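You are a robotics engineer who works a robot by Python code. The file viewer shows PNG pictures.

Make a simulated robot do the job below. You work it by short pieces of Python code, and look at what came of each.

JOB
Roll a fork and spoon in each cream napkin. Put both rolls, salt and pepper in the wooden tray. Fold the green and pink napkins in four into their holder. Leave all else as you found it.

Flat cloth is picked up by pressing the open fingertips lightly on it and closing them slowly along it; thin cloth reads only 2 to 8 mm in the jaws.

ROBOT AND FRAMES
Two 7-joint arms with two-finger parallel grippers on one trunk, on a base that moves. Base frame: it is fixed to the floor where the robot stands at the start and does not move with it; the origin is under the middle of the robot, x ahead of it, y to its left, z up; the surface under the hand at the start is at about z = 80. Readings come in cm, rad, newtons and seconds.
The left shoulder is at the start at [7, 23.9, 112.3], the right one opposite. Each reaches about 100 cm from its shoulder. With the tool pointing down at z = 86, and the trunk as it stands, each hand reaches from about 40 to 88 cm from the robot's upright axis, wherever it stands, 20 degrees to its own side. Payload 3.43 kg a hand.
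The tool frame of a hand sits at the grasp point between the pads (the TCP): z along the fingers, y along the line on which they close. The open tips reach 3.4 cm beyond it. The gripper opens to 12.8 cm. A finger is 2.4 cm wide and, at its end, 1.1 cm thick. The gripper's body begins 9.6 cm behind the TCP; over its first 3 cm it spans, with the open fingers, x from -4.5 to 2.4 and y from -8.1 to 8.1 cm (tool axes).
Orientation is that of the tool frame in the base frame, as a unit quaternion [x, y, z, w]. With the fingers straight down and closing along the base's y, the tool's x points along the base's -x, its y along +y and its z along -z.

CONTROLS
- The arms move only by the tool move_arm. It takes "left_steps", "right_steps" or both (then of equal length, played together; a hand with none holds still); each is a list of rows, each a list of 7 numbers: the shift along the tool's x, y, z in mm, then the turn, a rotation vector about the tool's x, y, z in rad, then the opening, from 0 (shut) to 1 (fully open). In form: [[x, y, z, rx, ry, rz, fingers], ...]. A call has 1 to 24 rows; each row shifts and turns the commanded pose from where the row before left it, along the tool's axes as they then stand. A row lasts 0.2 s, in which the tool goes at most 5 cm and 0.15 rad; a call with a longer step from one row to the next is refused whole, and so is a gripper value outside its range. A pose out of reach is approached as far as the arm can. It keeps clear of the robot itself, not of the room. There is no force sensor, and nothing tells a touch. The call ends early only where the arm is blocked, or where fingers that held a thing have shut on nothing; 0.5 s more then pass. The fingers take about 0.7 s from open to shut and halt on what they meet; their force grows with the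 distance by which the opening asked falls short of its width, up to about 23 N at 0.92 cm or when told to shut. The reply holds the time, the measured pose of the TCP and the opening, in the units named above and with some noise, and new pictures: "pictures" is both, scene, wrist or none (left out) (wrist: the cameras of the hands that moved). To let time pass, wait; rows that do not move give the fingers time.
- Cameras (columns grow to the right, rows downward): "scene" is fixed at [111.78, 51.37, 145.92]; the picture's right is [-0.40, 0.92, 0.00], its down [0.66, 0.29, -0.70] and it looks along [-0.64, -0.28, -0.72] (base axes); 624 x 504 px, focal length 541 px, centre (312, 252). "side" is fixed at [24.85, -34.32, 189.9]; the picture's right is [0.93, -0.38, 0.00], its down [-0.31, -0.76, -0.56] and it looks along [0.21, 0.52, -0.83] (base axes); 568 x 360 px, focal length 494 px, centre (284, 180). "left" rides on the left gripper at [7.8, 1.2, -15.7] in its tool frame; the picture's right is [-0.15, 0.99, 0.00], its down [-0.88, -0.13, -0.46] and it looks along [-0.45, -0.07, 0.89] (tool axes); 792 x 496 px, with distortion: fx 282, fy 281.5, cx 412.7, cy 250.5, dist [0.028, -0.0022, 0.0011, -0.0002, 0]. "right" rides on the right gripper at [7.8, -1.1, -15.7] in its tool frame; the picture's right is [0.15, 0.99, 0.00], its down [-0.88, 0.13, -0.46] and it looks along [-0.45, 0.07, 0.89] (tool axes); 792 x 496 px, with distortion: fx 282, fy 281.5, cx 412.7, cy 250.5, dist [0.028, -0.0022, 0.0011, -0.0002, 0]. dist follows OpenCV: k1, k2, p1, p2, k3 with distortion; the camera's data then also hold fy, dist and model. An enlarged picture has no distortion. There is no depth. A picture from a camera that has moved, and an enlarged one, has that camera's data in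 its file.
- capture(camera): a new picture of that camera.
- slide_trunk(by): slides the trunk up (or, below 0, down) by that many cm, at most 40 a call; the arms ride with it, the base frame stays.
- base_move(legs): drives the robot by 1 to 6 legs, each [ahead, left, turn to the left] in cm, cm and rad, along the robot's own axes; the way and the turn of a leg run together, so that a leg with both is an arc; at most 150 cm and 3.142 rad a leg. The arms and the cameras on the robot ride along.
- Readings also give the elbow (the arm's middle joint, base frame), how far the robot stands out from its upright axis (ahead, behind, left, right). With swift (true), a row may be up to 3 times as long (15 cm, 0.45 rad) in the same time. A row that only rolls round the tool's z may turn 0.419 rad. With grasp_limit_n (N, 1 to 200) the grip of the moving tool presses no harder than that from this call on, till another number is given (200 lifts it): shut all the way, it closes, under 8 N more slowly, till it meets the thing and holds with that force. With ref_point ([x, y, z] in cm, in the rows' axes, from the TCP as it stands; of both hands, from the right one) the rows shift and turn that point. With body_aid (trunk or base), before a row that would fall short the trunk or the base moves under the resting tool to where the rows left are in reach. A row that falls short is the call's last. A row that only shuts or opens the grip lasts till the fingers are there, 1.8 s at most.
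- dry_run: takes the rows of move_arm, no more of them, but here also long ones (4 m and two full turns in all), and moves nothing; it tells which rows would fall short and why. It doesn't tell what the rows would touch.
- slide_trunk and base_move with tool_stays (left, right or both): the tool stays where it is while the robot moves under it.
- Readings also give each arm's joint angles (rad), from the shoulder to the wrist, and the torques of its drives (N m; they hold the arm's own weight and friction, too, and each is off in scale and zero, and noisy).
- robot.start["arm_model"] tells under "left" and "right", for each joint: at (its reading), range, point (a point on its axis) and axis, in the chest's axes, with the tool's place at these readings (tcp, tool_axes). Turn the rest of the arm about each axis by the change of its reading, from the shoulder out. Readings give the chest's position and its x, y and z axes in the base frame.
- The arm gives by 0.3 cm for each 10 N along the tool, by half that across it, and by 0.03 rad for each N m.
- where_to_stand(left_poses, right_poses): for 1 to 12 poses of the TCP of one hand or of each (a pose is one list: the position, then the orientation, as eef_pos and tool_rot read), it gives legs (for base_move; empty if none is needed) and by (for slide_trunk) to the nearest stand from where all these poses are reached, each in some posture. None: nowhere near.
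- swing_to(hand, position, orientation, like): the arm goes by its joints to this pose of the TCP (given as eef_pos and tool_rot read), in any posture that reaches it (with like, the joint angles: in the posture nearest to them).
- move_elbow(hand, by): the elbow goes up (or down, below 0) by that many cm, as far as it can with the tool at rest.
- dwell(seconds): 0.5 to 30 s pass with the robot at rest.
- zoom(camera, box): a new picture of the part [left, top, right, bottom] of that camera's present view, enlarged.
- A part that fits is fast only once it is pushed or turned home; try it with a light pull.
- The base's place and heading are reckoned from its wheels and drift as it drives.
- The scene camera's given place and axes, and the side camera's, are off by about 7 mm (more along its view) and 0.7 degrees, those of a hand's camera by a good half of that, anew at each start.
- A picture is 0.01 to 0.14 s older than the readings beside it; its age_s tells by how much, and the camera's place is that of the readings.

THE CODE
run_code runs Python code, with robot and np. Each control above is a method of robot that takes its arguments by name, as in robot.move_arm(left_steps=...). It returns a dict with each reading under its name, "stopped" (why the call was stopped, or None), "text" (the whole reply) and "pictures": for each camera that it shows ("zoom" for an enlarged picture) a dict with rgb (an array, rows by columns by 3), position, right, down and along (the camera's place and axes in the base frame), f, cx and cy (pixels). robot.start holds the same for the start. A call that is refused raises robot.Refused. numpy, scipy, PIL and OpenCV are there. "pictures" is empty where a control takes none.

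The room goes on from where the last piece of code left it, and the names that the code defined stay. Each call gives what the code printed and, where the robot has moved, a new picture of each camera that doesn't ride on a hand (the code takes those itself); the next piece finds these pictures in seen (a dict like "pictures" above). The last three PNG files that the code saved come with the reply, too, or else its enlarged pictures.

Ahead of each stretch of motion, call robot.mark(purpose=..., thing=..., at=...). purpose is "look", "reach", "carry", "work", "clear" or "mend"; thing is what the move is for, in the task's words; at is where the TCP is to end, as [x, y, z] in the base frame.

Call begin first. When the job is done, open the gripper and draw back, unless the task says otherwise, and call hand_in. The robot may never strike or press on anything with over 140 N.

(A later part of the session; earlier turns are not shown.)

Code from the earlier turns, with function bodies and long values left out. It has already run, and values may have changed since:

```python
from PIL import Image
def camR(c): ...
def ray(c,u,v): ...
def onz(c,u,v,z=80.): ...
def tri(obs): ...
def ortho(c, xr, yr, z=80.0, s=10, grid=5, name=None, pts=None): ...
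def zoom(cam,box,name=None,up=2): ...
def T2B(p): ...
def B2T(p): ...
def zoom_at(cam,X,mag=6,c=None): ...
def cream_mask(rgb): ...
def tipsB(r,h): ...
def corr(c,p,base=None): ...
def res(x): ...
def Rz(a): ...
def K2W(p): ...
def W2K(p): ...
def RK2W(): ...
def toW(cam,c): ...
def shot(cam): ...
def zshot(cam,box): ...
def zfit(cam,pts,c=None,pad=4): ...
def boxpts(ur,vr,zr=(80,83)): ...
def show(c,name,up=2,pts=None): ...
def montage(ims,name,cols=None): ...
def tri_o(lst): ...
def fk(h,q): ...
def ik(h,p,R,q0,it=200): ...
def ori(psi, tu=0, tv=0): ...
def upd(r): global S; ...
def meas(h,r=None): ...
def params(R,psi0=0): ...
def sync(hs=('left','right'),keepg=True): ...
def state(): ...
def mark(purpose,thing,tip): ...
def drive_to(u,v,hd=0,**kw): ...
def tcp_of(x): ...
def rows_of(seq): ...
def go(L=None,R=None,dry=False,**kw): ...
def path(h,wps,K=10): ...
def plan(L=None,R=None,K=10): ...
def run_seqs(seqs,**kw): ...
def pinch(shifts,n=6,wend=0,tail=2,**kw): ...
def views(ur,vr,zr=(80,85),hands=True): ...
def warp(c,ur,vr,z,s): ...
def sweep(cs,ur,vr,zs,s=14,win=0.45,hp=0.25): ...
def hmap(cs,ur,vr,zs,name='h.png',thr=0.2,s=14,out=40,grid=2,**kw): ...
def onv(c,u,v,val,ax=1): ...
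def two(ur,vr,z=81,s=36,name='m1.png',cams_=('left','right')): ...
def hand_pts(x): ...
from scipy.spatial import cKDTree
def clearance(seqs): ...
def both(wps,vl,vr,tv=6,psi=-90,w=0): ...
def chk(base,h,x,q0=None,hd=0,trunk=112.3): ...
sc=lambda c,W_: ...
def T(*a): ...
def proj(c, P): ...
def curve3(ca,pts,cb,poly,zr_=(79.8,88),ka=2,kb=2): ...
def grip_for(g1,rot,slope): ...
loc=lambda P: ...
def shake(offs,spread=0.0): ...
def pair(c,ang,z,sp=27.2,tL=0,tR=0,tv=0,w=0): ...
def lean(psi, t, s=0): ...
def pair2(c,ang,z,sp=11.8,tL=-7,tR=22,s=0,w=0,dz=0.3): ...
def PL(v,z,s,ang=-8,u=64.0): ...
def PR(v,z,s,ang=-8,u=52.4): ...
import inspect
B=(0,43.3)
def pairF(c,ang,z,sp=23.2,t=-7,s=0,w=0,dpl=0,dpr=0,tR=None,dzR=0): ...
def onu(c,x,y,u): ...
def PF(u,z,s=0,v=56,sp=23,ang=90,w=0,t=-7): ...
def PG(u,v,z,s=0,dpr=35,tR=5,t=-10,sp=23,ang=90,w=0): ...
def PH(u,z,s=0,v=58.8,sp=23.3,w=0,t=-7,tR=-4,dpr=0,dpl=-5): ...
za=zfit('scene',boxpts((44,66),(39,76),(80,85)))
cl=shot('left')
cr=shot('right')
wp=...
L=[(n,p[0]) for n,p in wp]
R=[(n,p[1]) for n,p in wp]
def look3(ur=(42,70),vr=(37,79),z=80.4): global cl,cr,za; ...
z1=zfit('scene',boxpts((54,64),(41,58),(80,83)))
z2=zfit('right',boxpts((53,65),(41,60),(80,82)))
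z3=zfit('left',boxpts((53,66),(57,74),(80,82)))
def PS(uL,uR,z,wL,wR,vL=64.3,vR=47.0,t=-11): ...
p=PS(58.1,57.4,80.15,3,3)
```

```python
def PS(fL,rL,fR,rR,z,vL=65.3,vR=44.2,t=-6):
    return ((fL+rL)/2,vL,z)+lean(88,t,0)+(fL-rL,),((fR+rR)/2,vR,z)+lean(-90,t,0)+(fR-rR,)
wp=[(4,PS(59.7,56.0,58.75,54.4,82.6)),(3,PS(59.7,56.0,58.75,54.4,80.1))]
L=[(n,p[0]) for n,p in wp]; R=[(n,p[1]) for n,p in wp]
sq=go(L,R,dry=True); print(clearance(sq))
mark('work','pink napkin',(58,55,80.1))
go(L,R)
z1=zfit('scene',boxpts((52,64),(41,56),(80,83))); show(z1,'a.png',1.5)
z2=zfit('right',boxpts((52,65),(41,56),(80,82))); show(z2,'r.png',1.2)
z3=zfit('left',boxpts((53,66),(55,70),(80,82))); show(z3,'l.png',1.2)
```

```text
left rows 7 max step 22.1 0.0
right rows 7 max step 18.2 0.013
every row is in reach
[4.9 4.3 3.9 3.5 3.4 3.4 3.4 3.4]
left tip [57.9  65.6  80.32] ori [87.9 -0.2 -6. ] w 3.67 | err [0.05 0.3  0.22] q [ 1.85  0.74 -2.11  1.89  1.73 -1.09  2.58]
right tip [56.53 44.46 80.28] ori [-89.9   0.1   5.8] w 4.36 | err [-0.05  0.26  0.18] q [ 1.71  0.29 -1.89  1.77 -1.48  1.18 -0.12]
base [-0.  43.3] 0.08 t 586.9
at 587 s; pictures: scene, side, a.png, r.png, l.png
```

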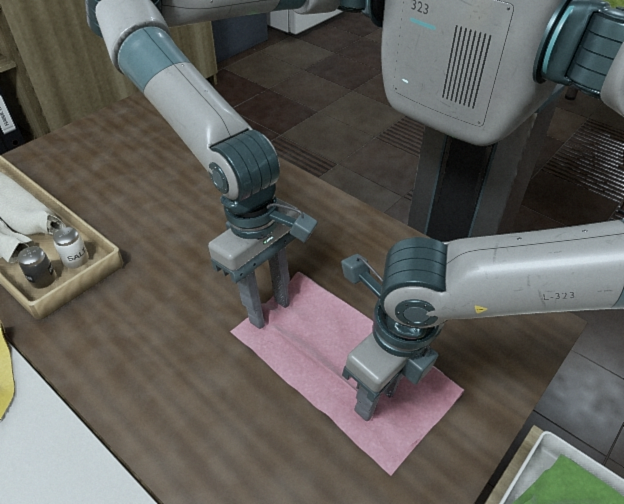

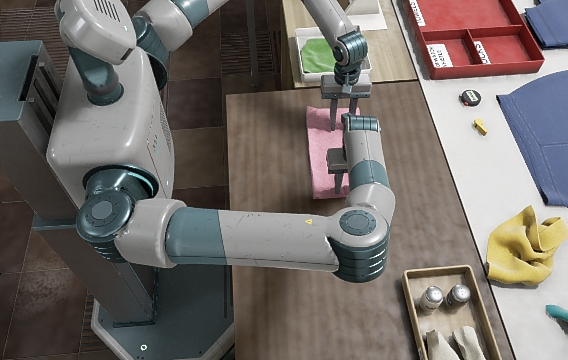

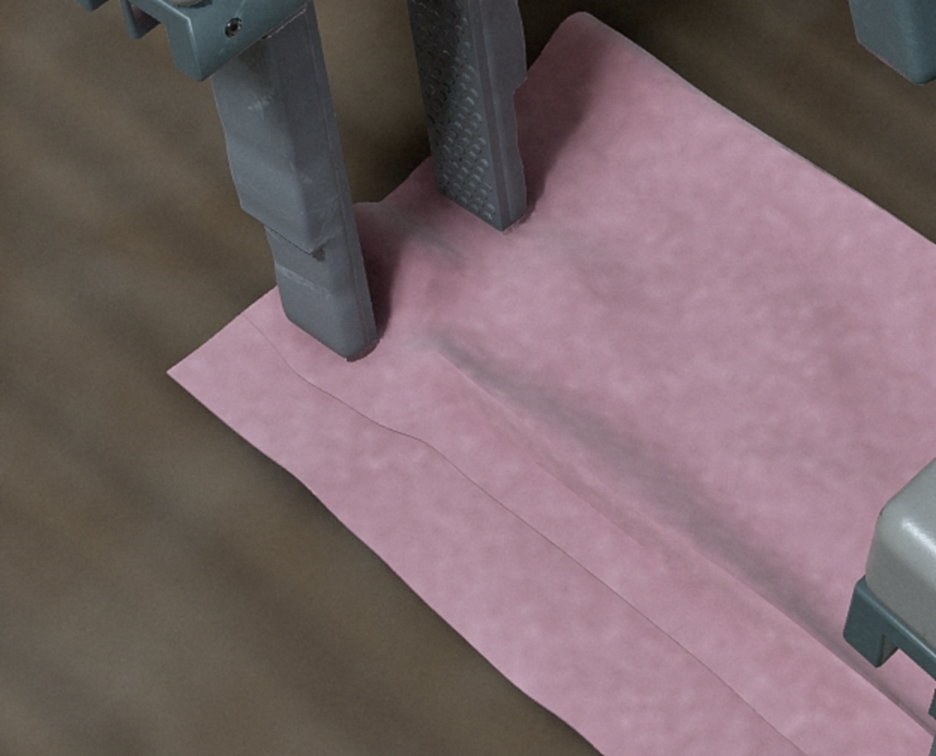

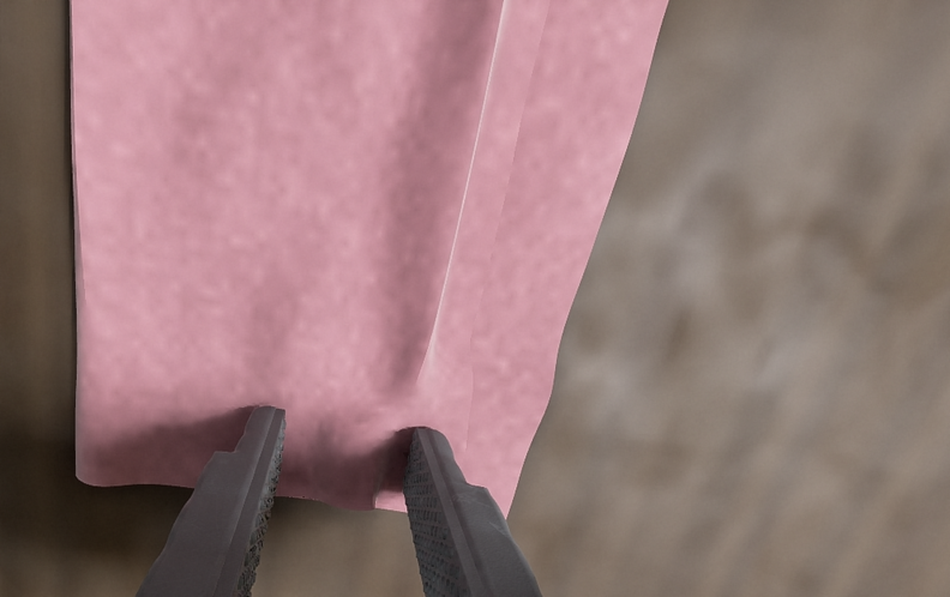

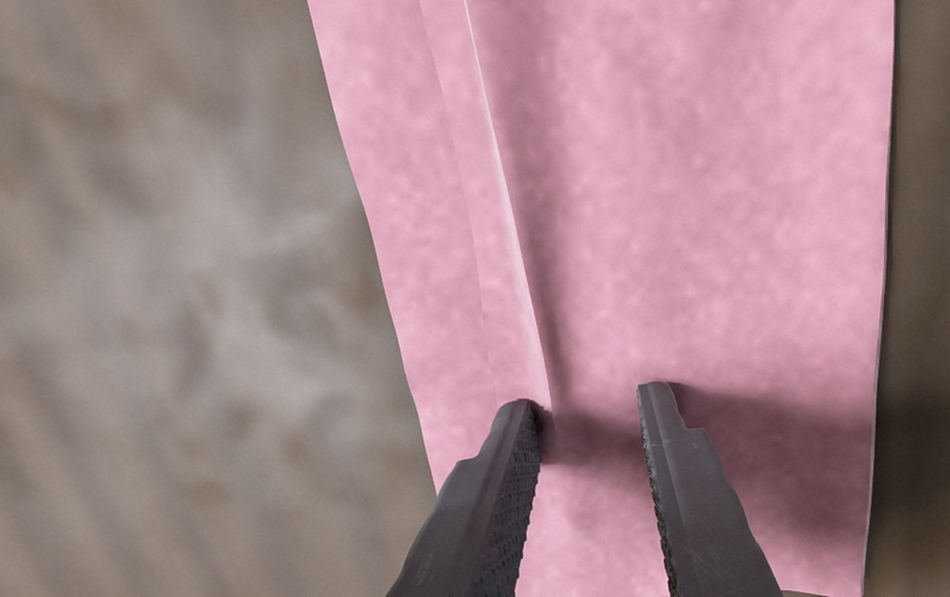

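```python
wp=[(5,PS(61.4,56.0,60.7,54.4,80.1)),(1,PS(61.4,56.0,60.7,54.4,80.15)),(4,PS(61.4,56.0,60.7,54.4,86))]
L=[(n,p[0]) for n,p in wp]; R=[(n,p[1]) for n,p in wp]
go(L,R)
look3()
```

```text
left tip [58.75 65.6  85.97] ori [88.   0.  -6.1] w 5.4 | err [ 0.05  0.3  -0.03] q [ 1.92  0.75 -2.05  1.87  1.81 -1.19  2.55]
right tip [57.49 44.42 85.87] ori [-90.    0.2   5.9] w 6.3 | err [-0.06  0.22 -0.13] q [ 1.78  0.3  -1.84  1.76 -1.39  1.23 -0.17]
base [-0.  43.3] 0.08 t 589.6
at 590 s; pictures: scene, side, a.png, o.png
```

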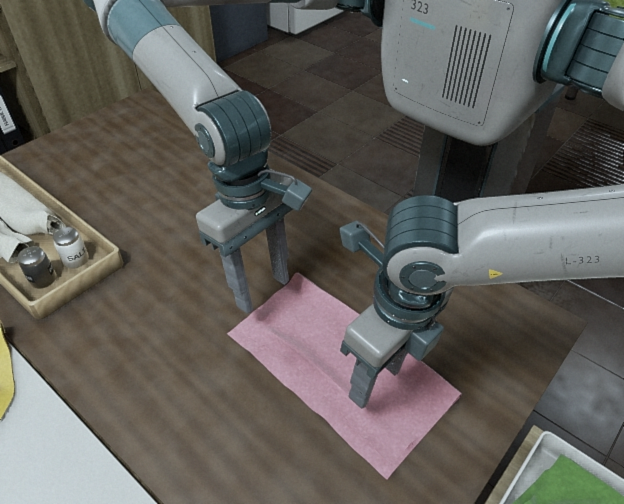

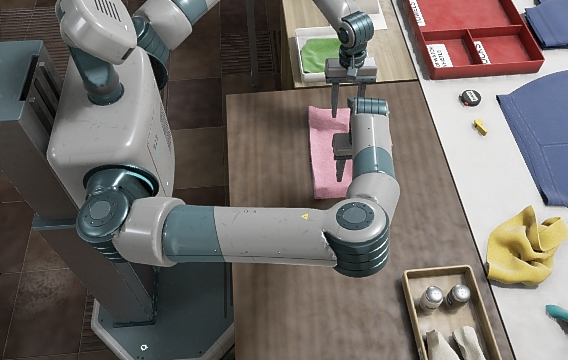

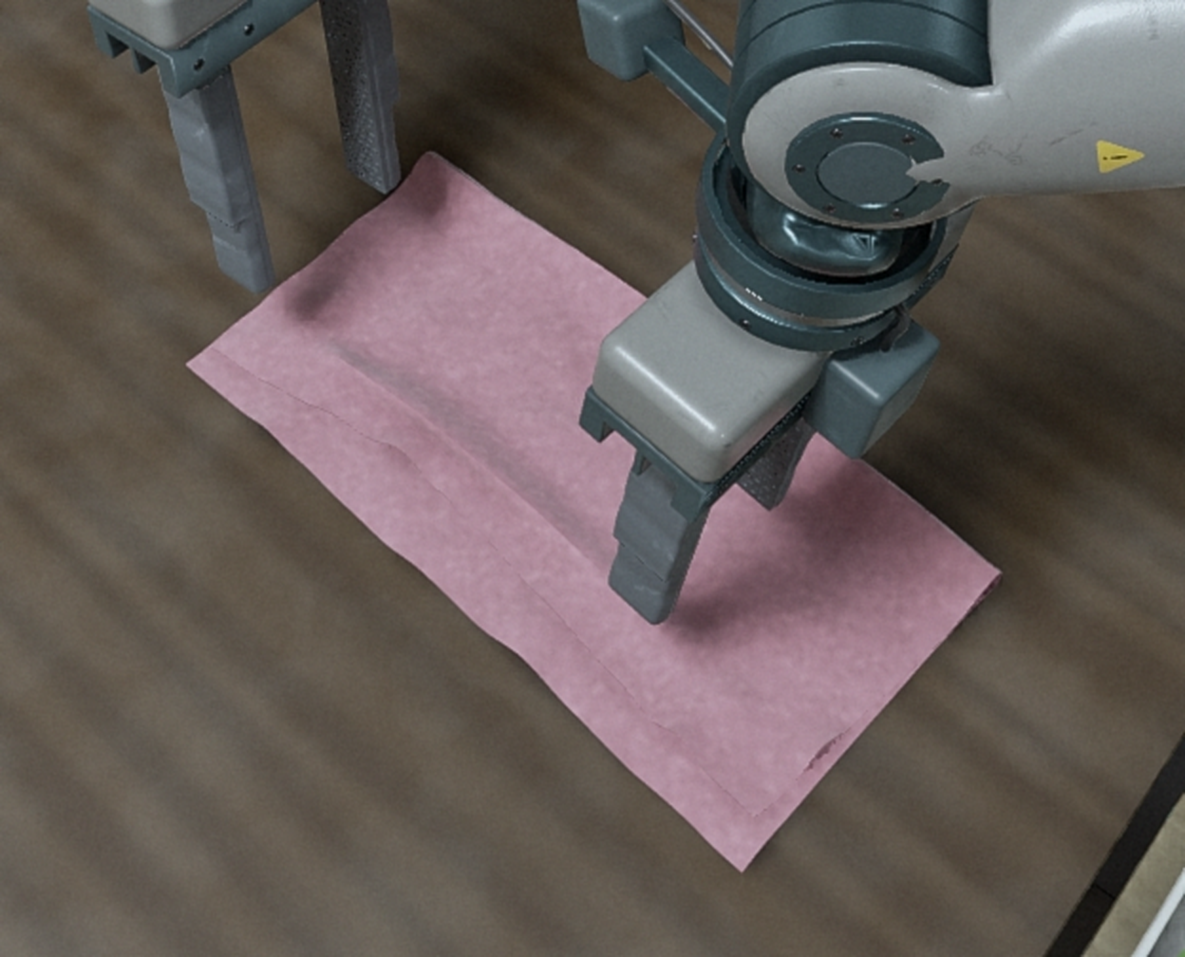

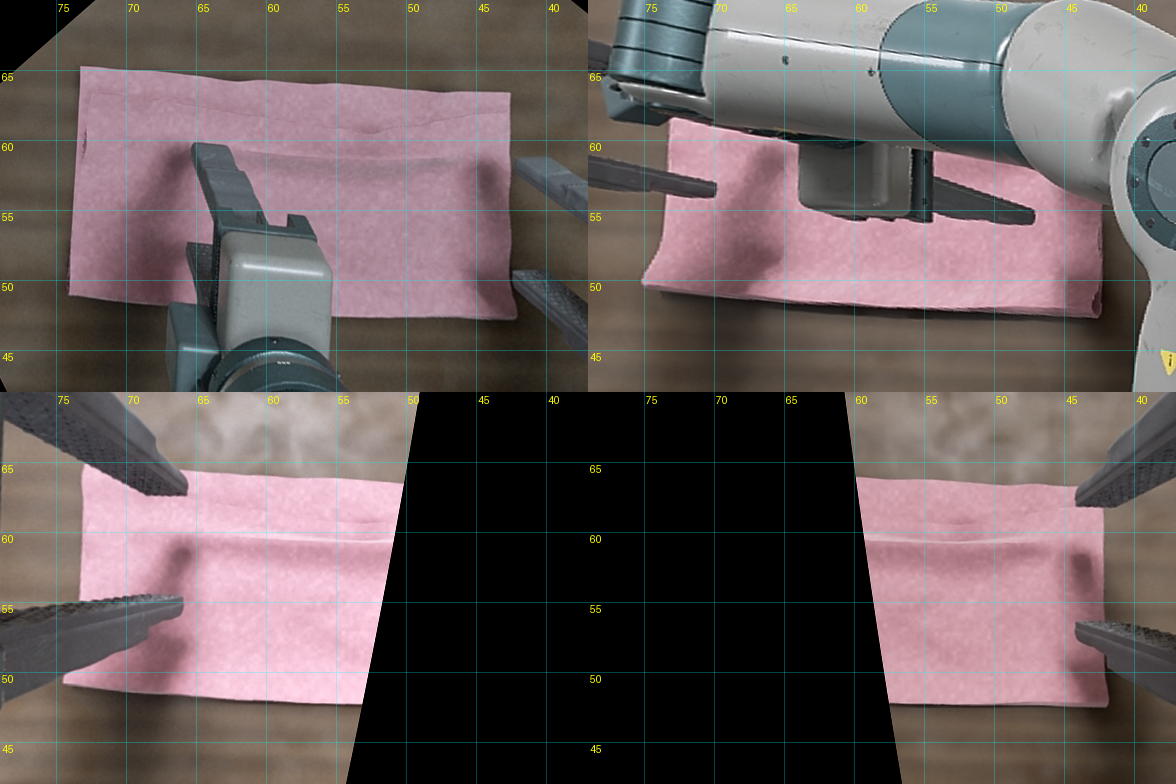

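```python
for nm,p,z in [('P3',(187,364),80.15),('P4',(742,871),80.15),('foldR',(431,153),81),('foldL',(1001,574),81),('P2',(212,352),80.3),('P1',(758,815),80.3),('edge',(495,550),80.3),('edge',(550,610),80.3),('low',(435,583),80.15)]:
    print(nm,onz(za,p[0]/1.9,p[1]/1.9,z).round(2))
z2=zfit('right',boxpts((46,66),(52,60),(80,82))); show(z2,'r.png',1.2)
z3=zfit('left',boxpts((46,66),(52,63),(80,82))); show(z3,'l.png',1.2)
for z in (80,86,99):
    p=pair2((55.4,58),-3,z); chk(B,'left',np.round(p[0],1),q0=[1.9,0.6,-2.05,1.7,1.9,-1.2,1.0]); chk(B,'right',np.round(p[1],1),q0=[1.78,0.0,-1.84,1.76,-1.6,1.23,-1.4])
p=pair2((65,56),0,99); chk(B,'left',np.round(p[0],1),q0=[1.9,0.6,-2.05,1.7,1.9,-1.2,1.0]); chk(B,'right',np.round(p[1],1),q0=[1.78,0.0,-1.84,1.76,-1.6,1.23,-1.4])
p=pair2((55.4,58),-3,80,w=4.4); print(cKDTree(hand_pts(np.array(p[0]))).query(hand_pts(np.array(p[1])))[0].min())
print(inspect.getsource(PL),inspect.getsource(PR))
```

```text
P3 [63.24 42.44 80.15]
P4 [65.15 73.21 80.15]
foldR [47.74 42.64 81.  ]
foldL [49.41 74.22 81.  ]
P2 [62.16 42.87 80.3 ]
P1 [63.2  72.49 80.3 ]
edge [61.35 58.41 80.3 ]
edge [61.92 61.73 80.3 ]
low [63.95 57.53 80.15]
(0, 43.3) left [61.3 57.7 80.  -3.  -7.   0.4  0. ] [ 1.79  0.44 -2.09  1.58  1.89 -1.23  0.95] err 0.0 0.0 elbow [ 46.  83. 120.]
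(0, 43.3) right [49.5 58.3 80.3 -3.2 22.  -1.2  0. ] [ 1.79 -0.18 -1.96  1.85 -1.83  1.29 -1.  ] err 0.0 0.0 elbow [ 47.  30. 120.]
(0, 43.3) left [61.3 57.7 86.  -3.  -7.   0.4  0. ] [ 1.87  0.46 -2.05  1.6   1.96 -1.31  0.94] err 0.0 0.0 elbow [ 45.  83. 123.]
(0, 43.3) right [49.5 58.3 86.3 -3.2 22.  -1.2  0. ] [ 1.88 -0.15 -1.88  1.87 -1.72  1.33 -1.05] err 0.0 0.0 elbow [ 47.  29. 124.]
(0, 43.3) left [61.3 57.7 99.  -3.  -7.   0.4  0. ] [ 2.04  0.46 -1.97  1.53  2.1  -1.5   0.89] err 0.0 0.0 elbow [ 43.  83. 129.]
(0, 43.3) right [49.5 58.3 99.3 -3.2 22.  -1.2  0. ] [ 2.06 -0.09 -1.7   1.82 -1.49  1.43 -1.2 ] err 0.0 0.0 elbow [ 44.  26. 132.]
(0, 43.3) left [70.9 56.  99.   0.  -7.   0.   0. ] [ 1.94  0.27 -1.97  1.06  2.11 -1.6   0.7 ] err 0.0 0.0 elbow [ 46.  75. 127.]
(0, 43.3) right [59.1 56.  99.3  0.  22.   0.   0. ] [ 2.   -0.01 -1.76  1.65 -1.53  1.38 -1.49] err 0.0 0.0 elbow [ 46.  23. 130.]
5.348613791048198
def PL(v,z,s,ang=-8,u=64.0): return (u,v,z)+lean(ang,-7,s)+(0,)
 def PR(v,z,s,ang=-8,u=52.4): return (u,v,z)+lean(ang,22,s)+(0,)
at 590 s; pictures: r.png, l.png
```

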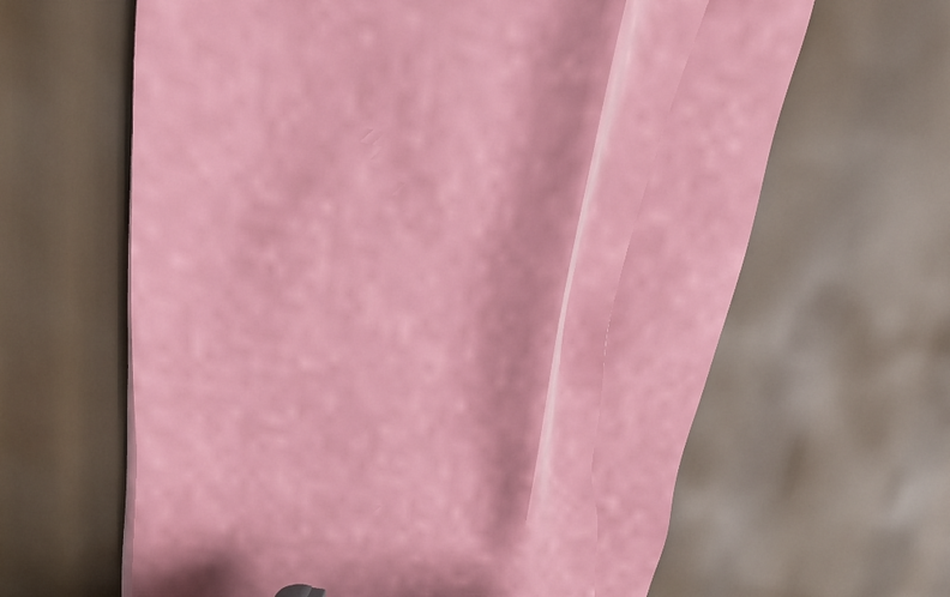

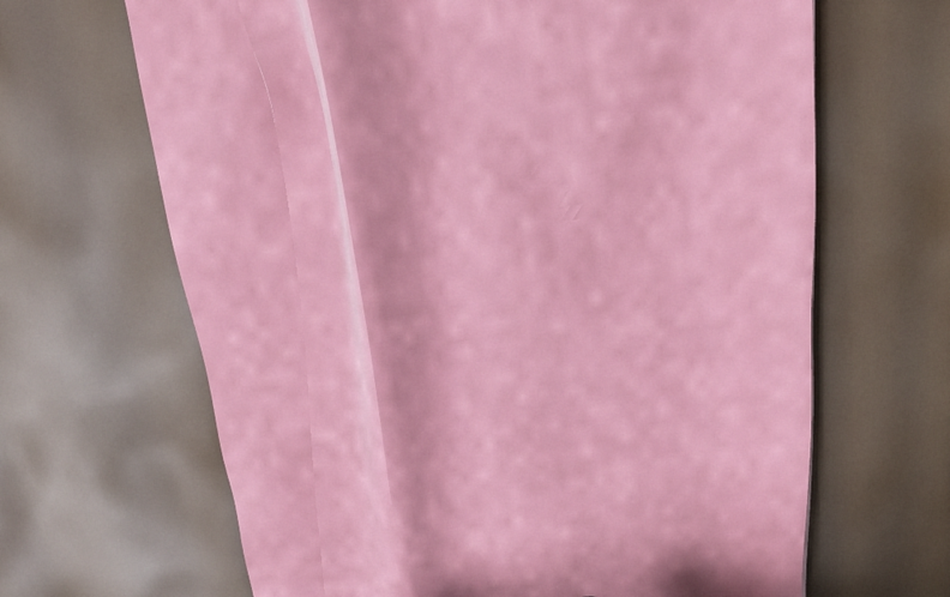

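```python
def PM(z,w=4.4): return (61.5,57.7,z)+lean(-3,-7,0)+(w,),(49.6,58.15,z+0.3)+lean(-3,22,0)+(w,)
a=PM(84); b=PM(81.6)
L=[(6,(62,64,87)+lean(40,-7,0)+(4.8,)),(7,a[0]),(3,b[0])]
R=[(6,(50,47,87.5)+lean(-42,12,0)+(5,)),(7,a[1]),(3,b[1])]
sq=go(L,R,dry=True); print(clearance(sq))
print([round(min(hand_pts(x)[:,2].min() for x in sq[h]),2) for h in sq])
```

```text
left rows 17 max step 13.6 0.136
right rows 17 max step 21.2 0.136
every row is in reach
[3.4 2.3 2.2 3.9 4.2 4.  4.3 3.7 3.1 2.9 3.5 4.1 4.7 5.2 5.4 5.4 5.4 5.4]
[np.float64(81.45), np.float64(81.45)]
at 590 s; pictures: scene, side
```

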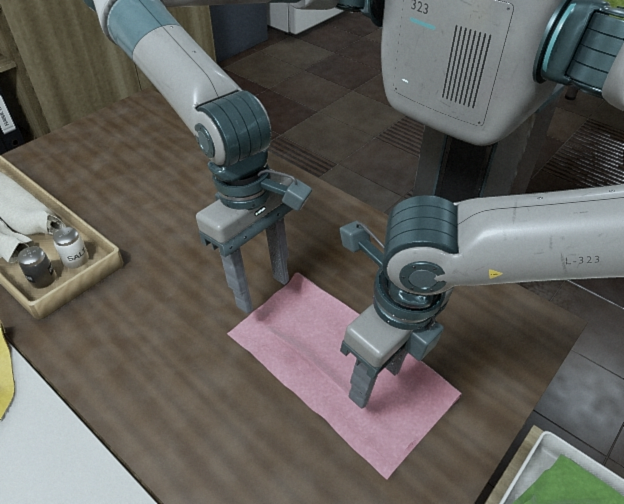

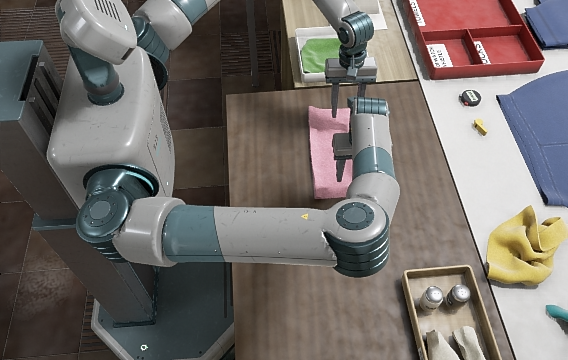

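```python
L=[(6,(62.3,65.5,87)+lean(42,-7,0)+(4.8,)),(7,a[0]),(3,b[0])]
R=[(2,(54,43.6,86.5)+lean(-75,-2,0)+(5.8,)),(4,(49.5,46.5,87.5)+lean(-42,13,0)+(5,)),(7,a[1]),(3,b[1])]
sq=go(L,R,dry=True); c=clearance(sq); print(c)
if c.min()>2.6:
    mark('reach','pink napkin',(55.5,58,80))
    go(L,R)
    z1=zfit('scene',boxpts((45,66),(50,66),(80,84))); show(z1,'a.png',1.7)
    cl=shot('left'); cr=shot('right'); show(cl,'l.png',1.4); show(cr,'r.png',1.4)
```

```text
left rows 17 max step 17.6 0.137
right rows 17 max step 21.6 0.137
every row is in reach
[3.4 3.3 3.9 5.1 6.1 5.9 6.2 5.7 4.8 4.2 4.3 4.6 4.9 5.3 5.4 5.4 5.4 5.4]
left tip [61.58 57.95 81.56] ori [-2.9 -6.8  0.2] w 4.4 | err [ 0.08  0.25 -0.04] q [ 1.73  0.49 -1.92  1.61  1.81 -1.35  1.  ]
right tip [49.55 58.39 81.77] ori [-3.2 21.8 -1.2] w 4.5 | err [-0.05  0.24 -0.13] q [ 1.82 -0.17 -1.94  1.88 -1.8   1.31 -0.99]
base [-0.  43.3] 0.08 t 593.7
at 594 s; pictures: scene, side, a.png, l.png, r.png
```

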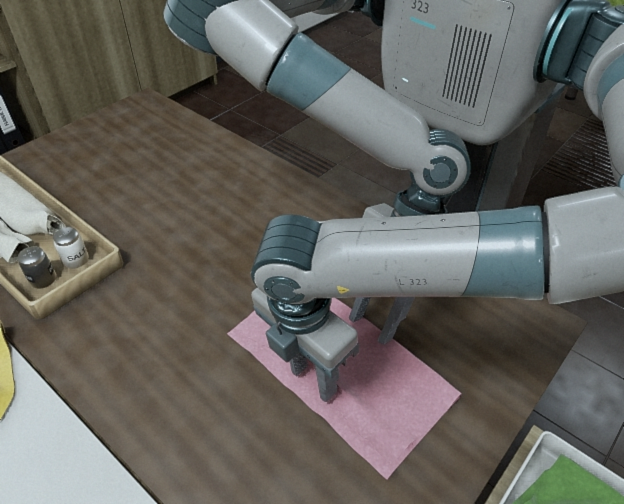

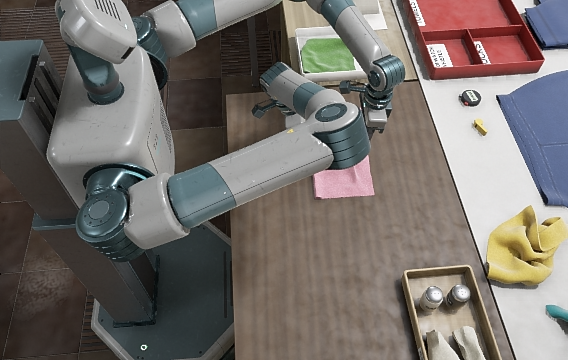

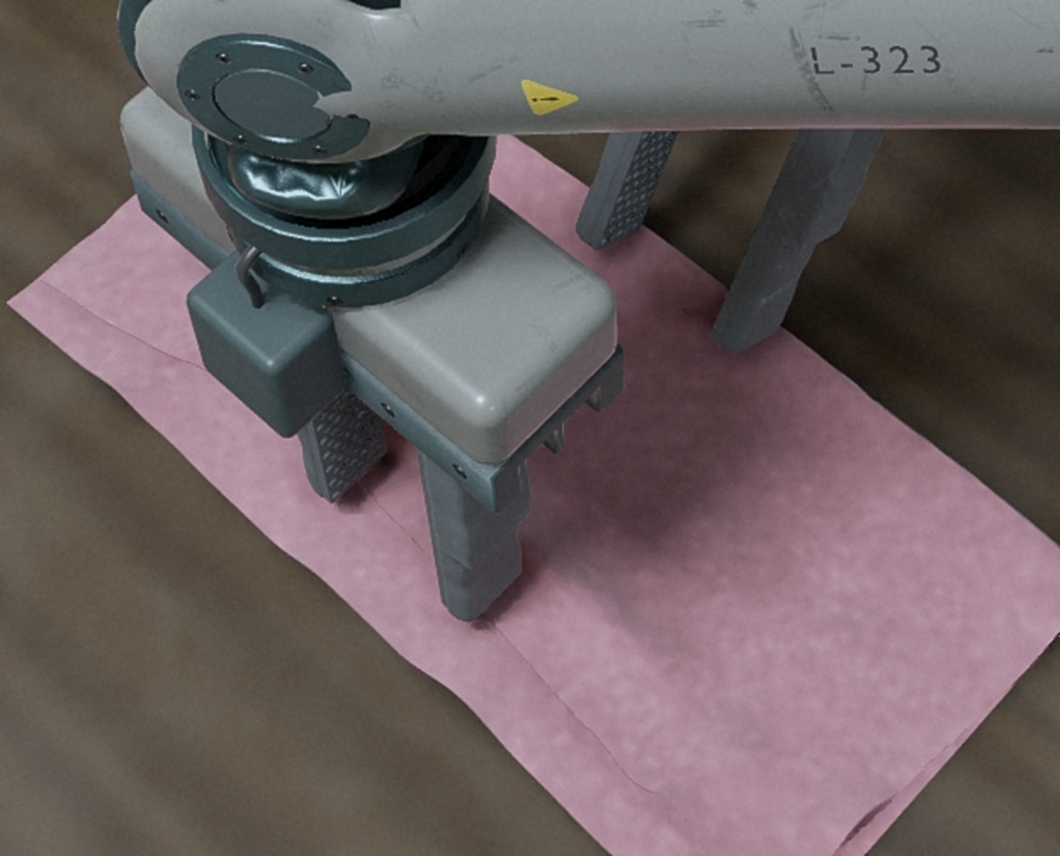

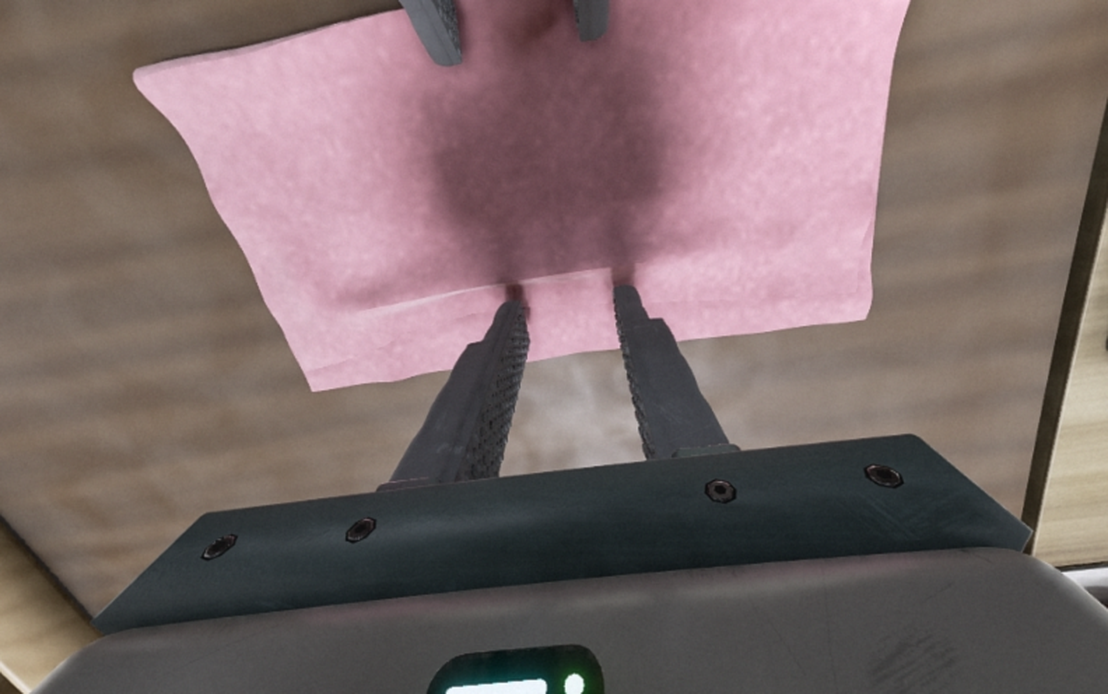

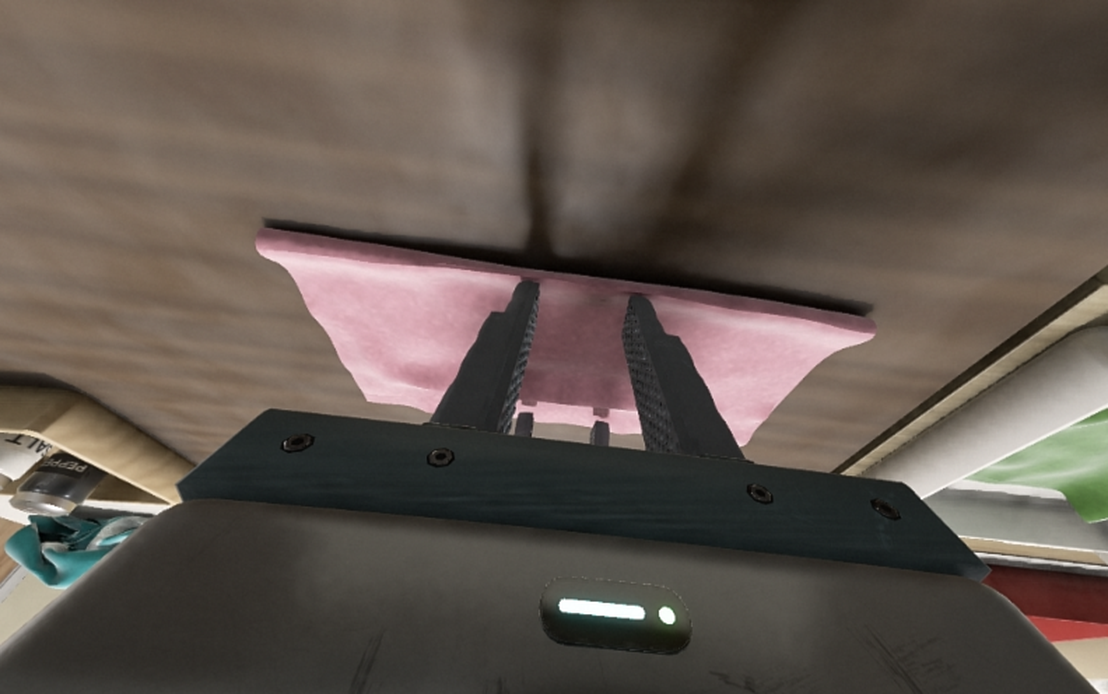

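```python
def PM(z,w=4.4): return (61.65,57.7,z)+lean(-3,-7,0)+(w,),(49.7,58.15,z+0.3)+lean(-3,22,0)+(w,)
a=PM(80.05)
go([(2,a[0])],[(2,a[1])])
pinch({'left':np.zeros(2),'right':np.zeros(2)},n=8,grasp_limit_n=15)
z1=zfit('scene',boxpts((45,66),(50,66),(80,84))); show(z1,'a.png',1.7)
cl=shot('left'); cr=shot('right'); show(cl,'l.png',1.4); show(cr,'r.png',1.4)
```

```text
left tip [61.68 57.93 80.29] ori [-3.1 -6.7  0.3] w 4.42 | err [0.03 0.23 0.24] q [ 1.71  0.48 -1.92  1.6   1.79 -1.34  1.  ]
right tip [49.68 58.43 80.58] ori [-3.1 22.3 -1. ] w 4.4 | err [-0.02  0.28  0.23] q [ 1.8  -0.17 -1.96  1.87 -1.84  1.3  -0.97]
base [-0.  43.3] 0.08 t 594.9
left tip [61.69 57.89 80.29] ori [-3.1 -6.7  0.3] w 0.28 | err [0.04 0.19 0.24] q [ 1.71  0.48 -1.92  1.6   1.79 -1.34  1.  ]
right tip [49.69 58.4  80.58] ori [-3.  22.3 -1. ] w 0.28 | err [-0.01  0.25  0.23] q [ 1.8  -0.17 -1.96  1.88 -1.83  1.3  -0.98]
base [-0.  43.3] 0.08 t 598.0
at 598 s; pictures: scene, side, a.png, l.png, r.png
```

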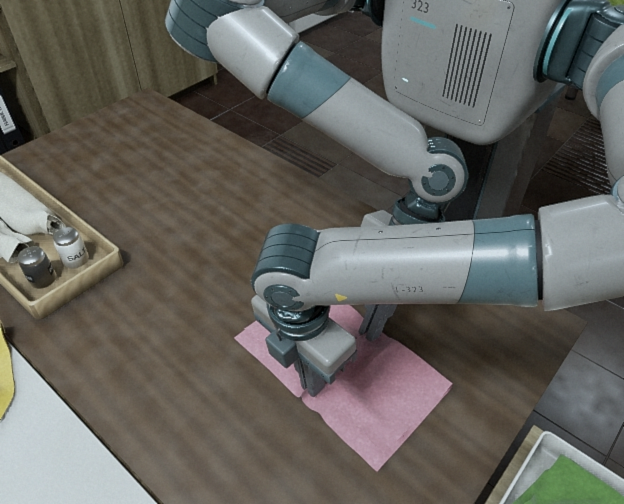

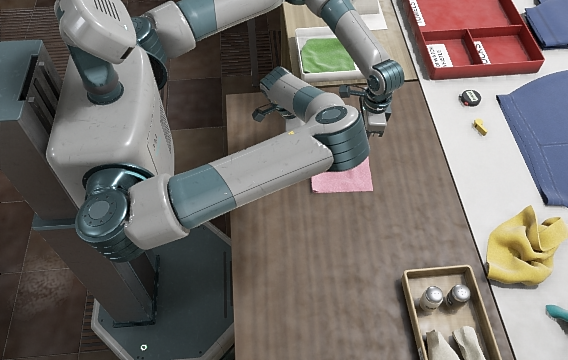

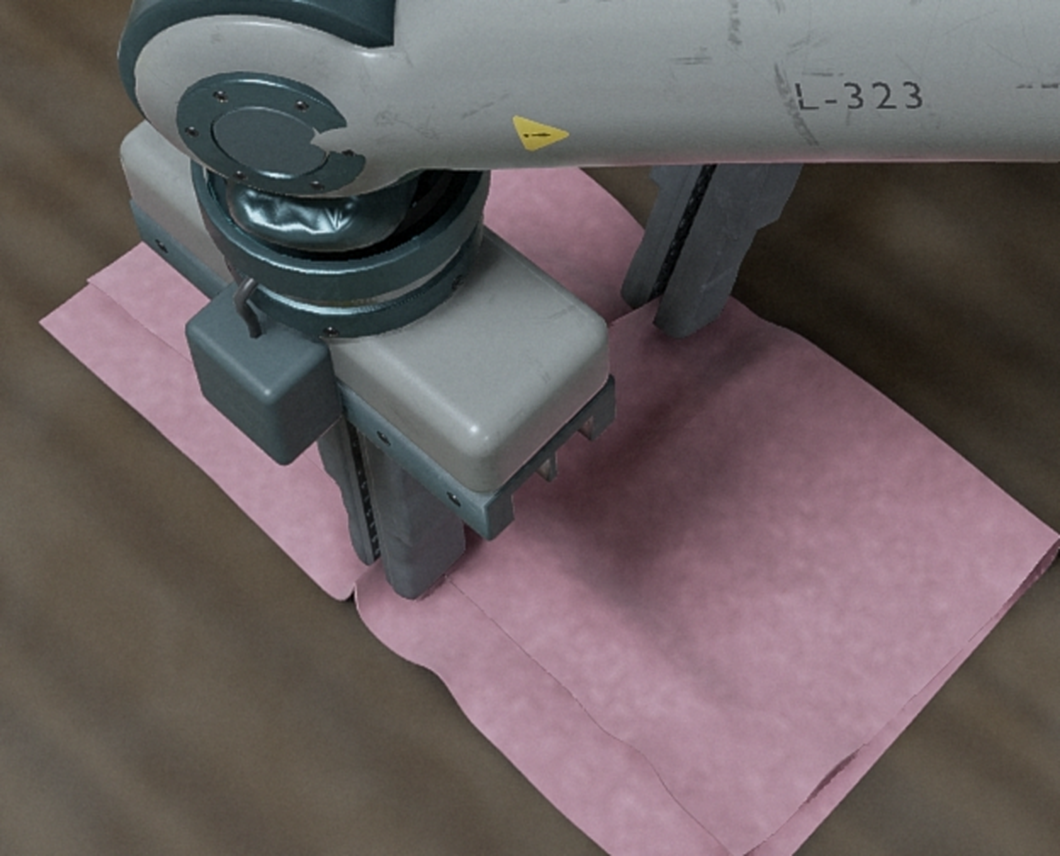

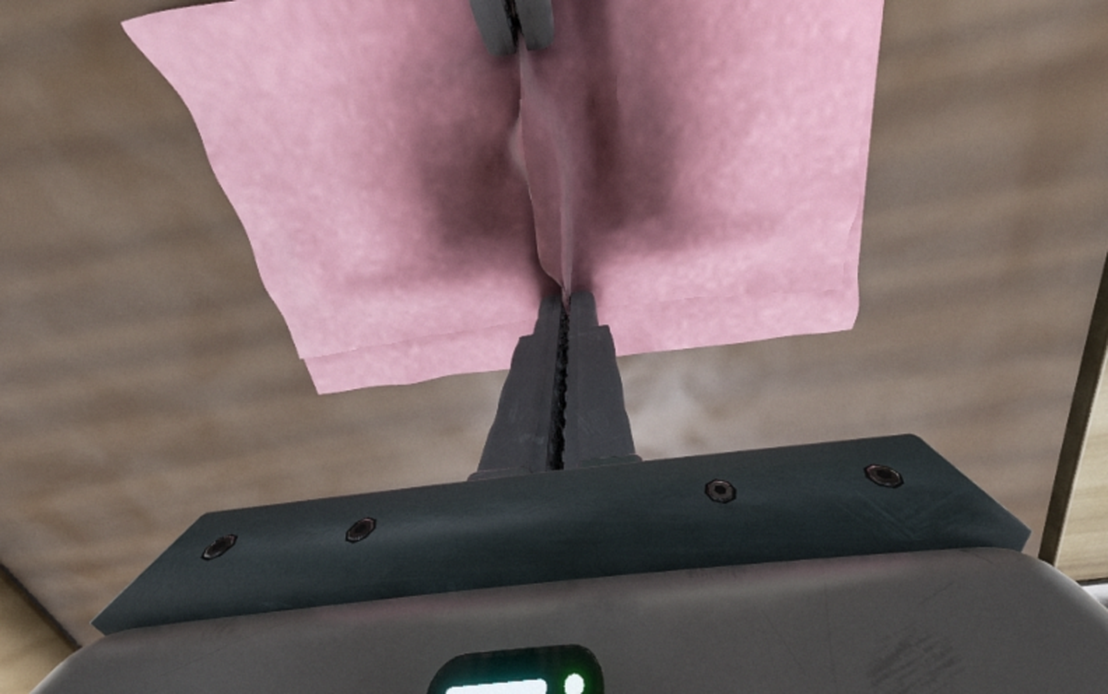

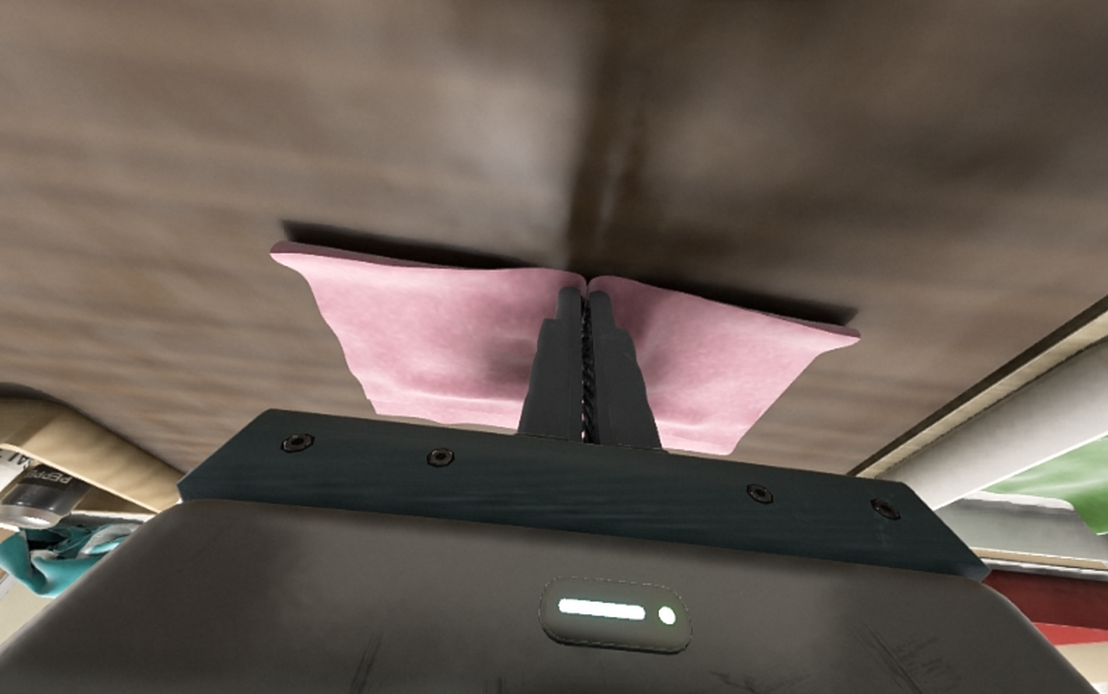

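```python
def PC(c,ang,z,s=0,sp=11.96,w=0): return pair2(c,ang,z,sp=sp,s=s,w=w)
mark('work','pink napkin',(58,58,97))
wp=[(5,PC((55.7,57.9),-2.5,86)),(4,PC((56.5,57.9),-2.5,91))]
L=[(n,p[0]) for n,p in wp]; R=[(n,p[1]) for n,p in wp]
go(L,R)
z1=zfit('scene',boxpts((45,66),(47,69),(80,92))); show(z1,'a.png',1.7)
cl=shot('left'); cr=shot('right'); show(cl,'l.png',1.4); show(cr,'r.png',1.4)
```

```text
left tip [62.53 57.91 91.03] ori [-2.6 -7.   0.4] w 0.26 | err [0.05 0.27 0.03] q [ 1.84  0.48 -1.85  1.56  1.91 -1.5   0.97]
right tip [50.55 58.43 91.13] ori [-3.  22.1 -1. ] w 0.28 | err [ 0.02  0.27 -0.17] q [ 1.95 -0.11 -1.8   1.87 -1.64  1.37 -1.1 ]
base [-0.  43.3] 0.08 t 600.4
at 600 s; pictures: scene, side, a.png, l.png, r.png
```

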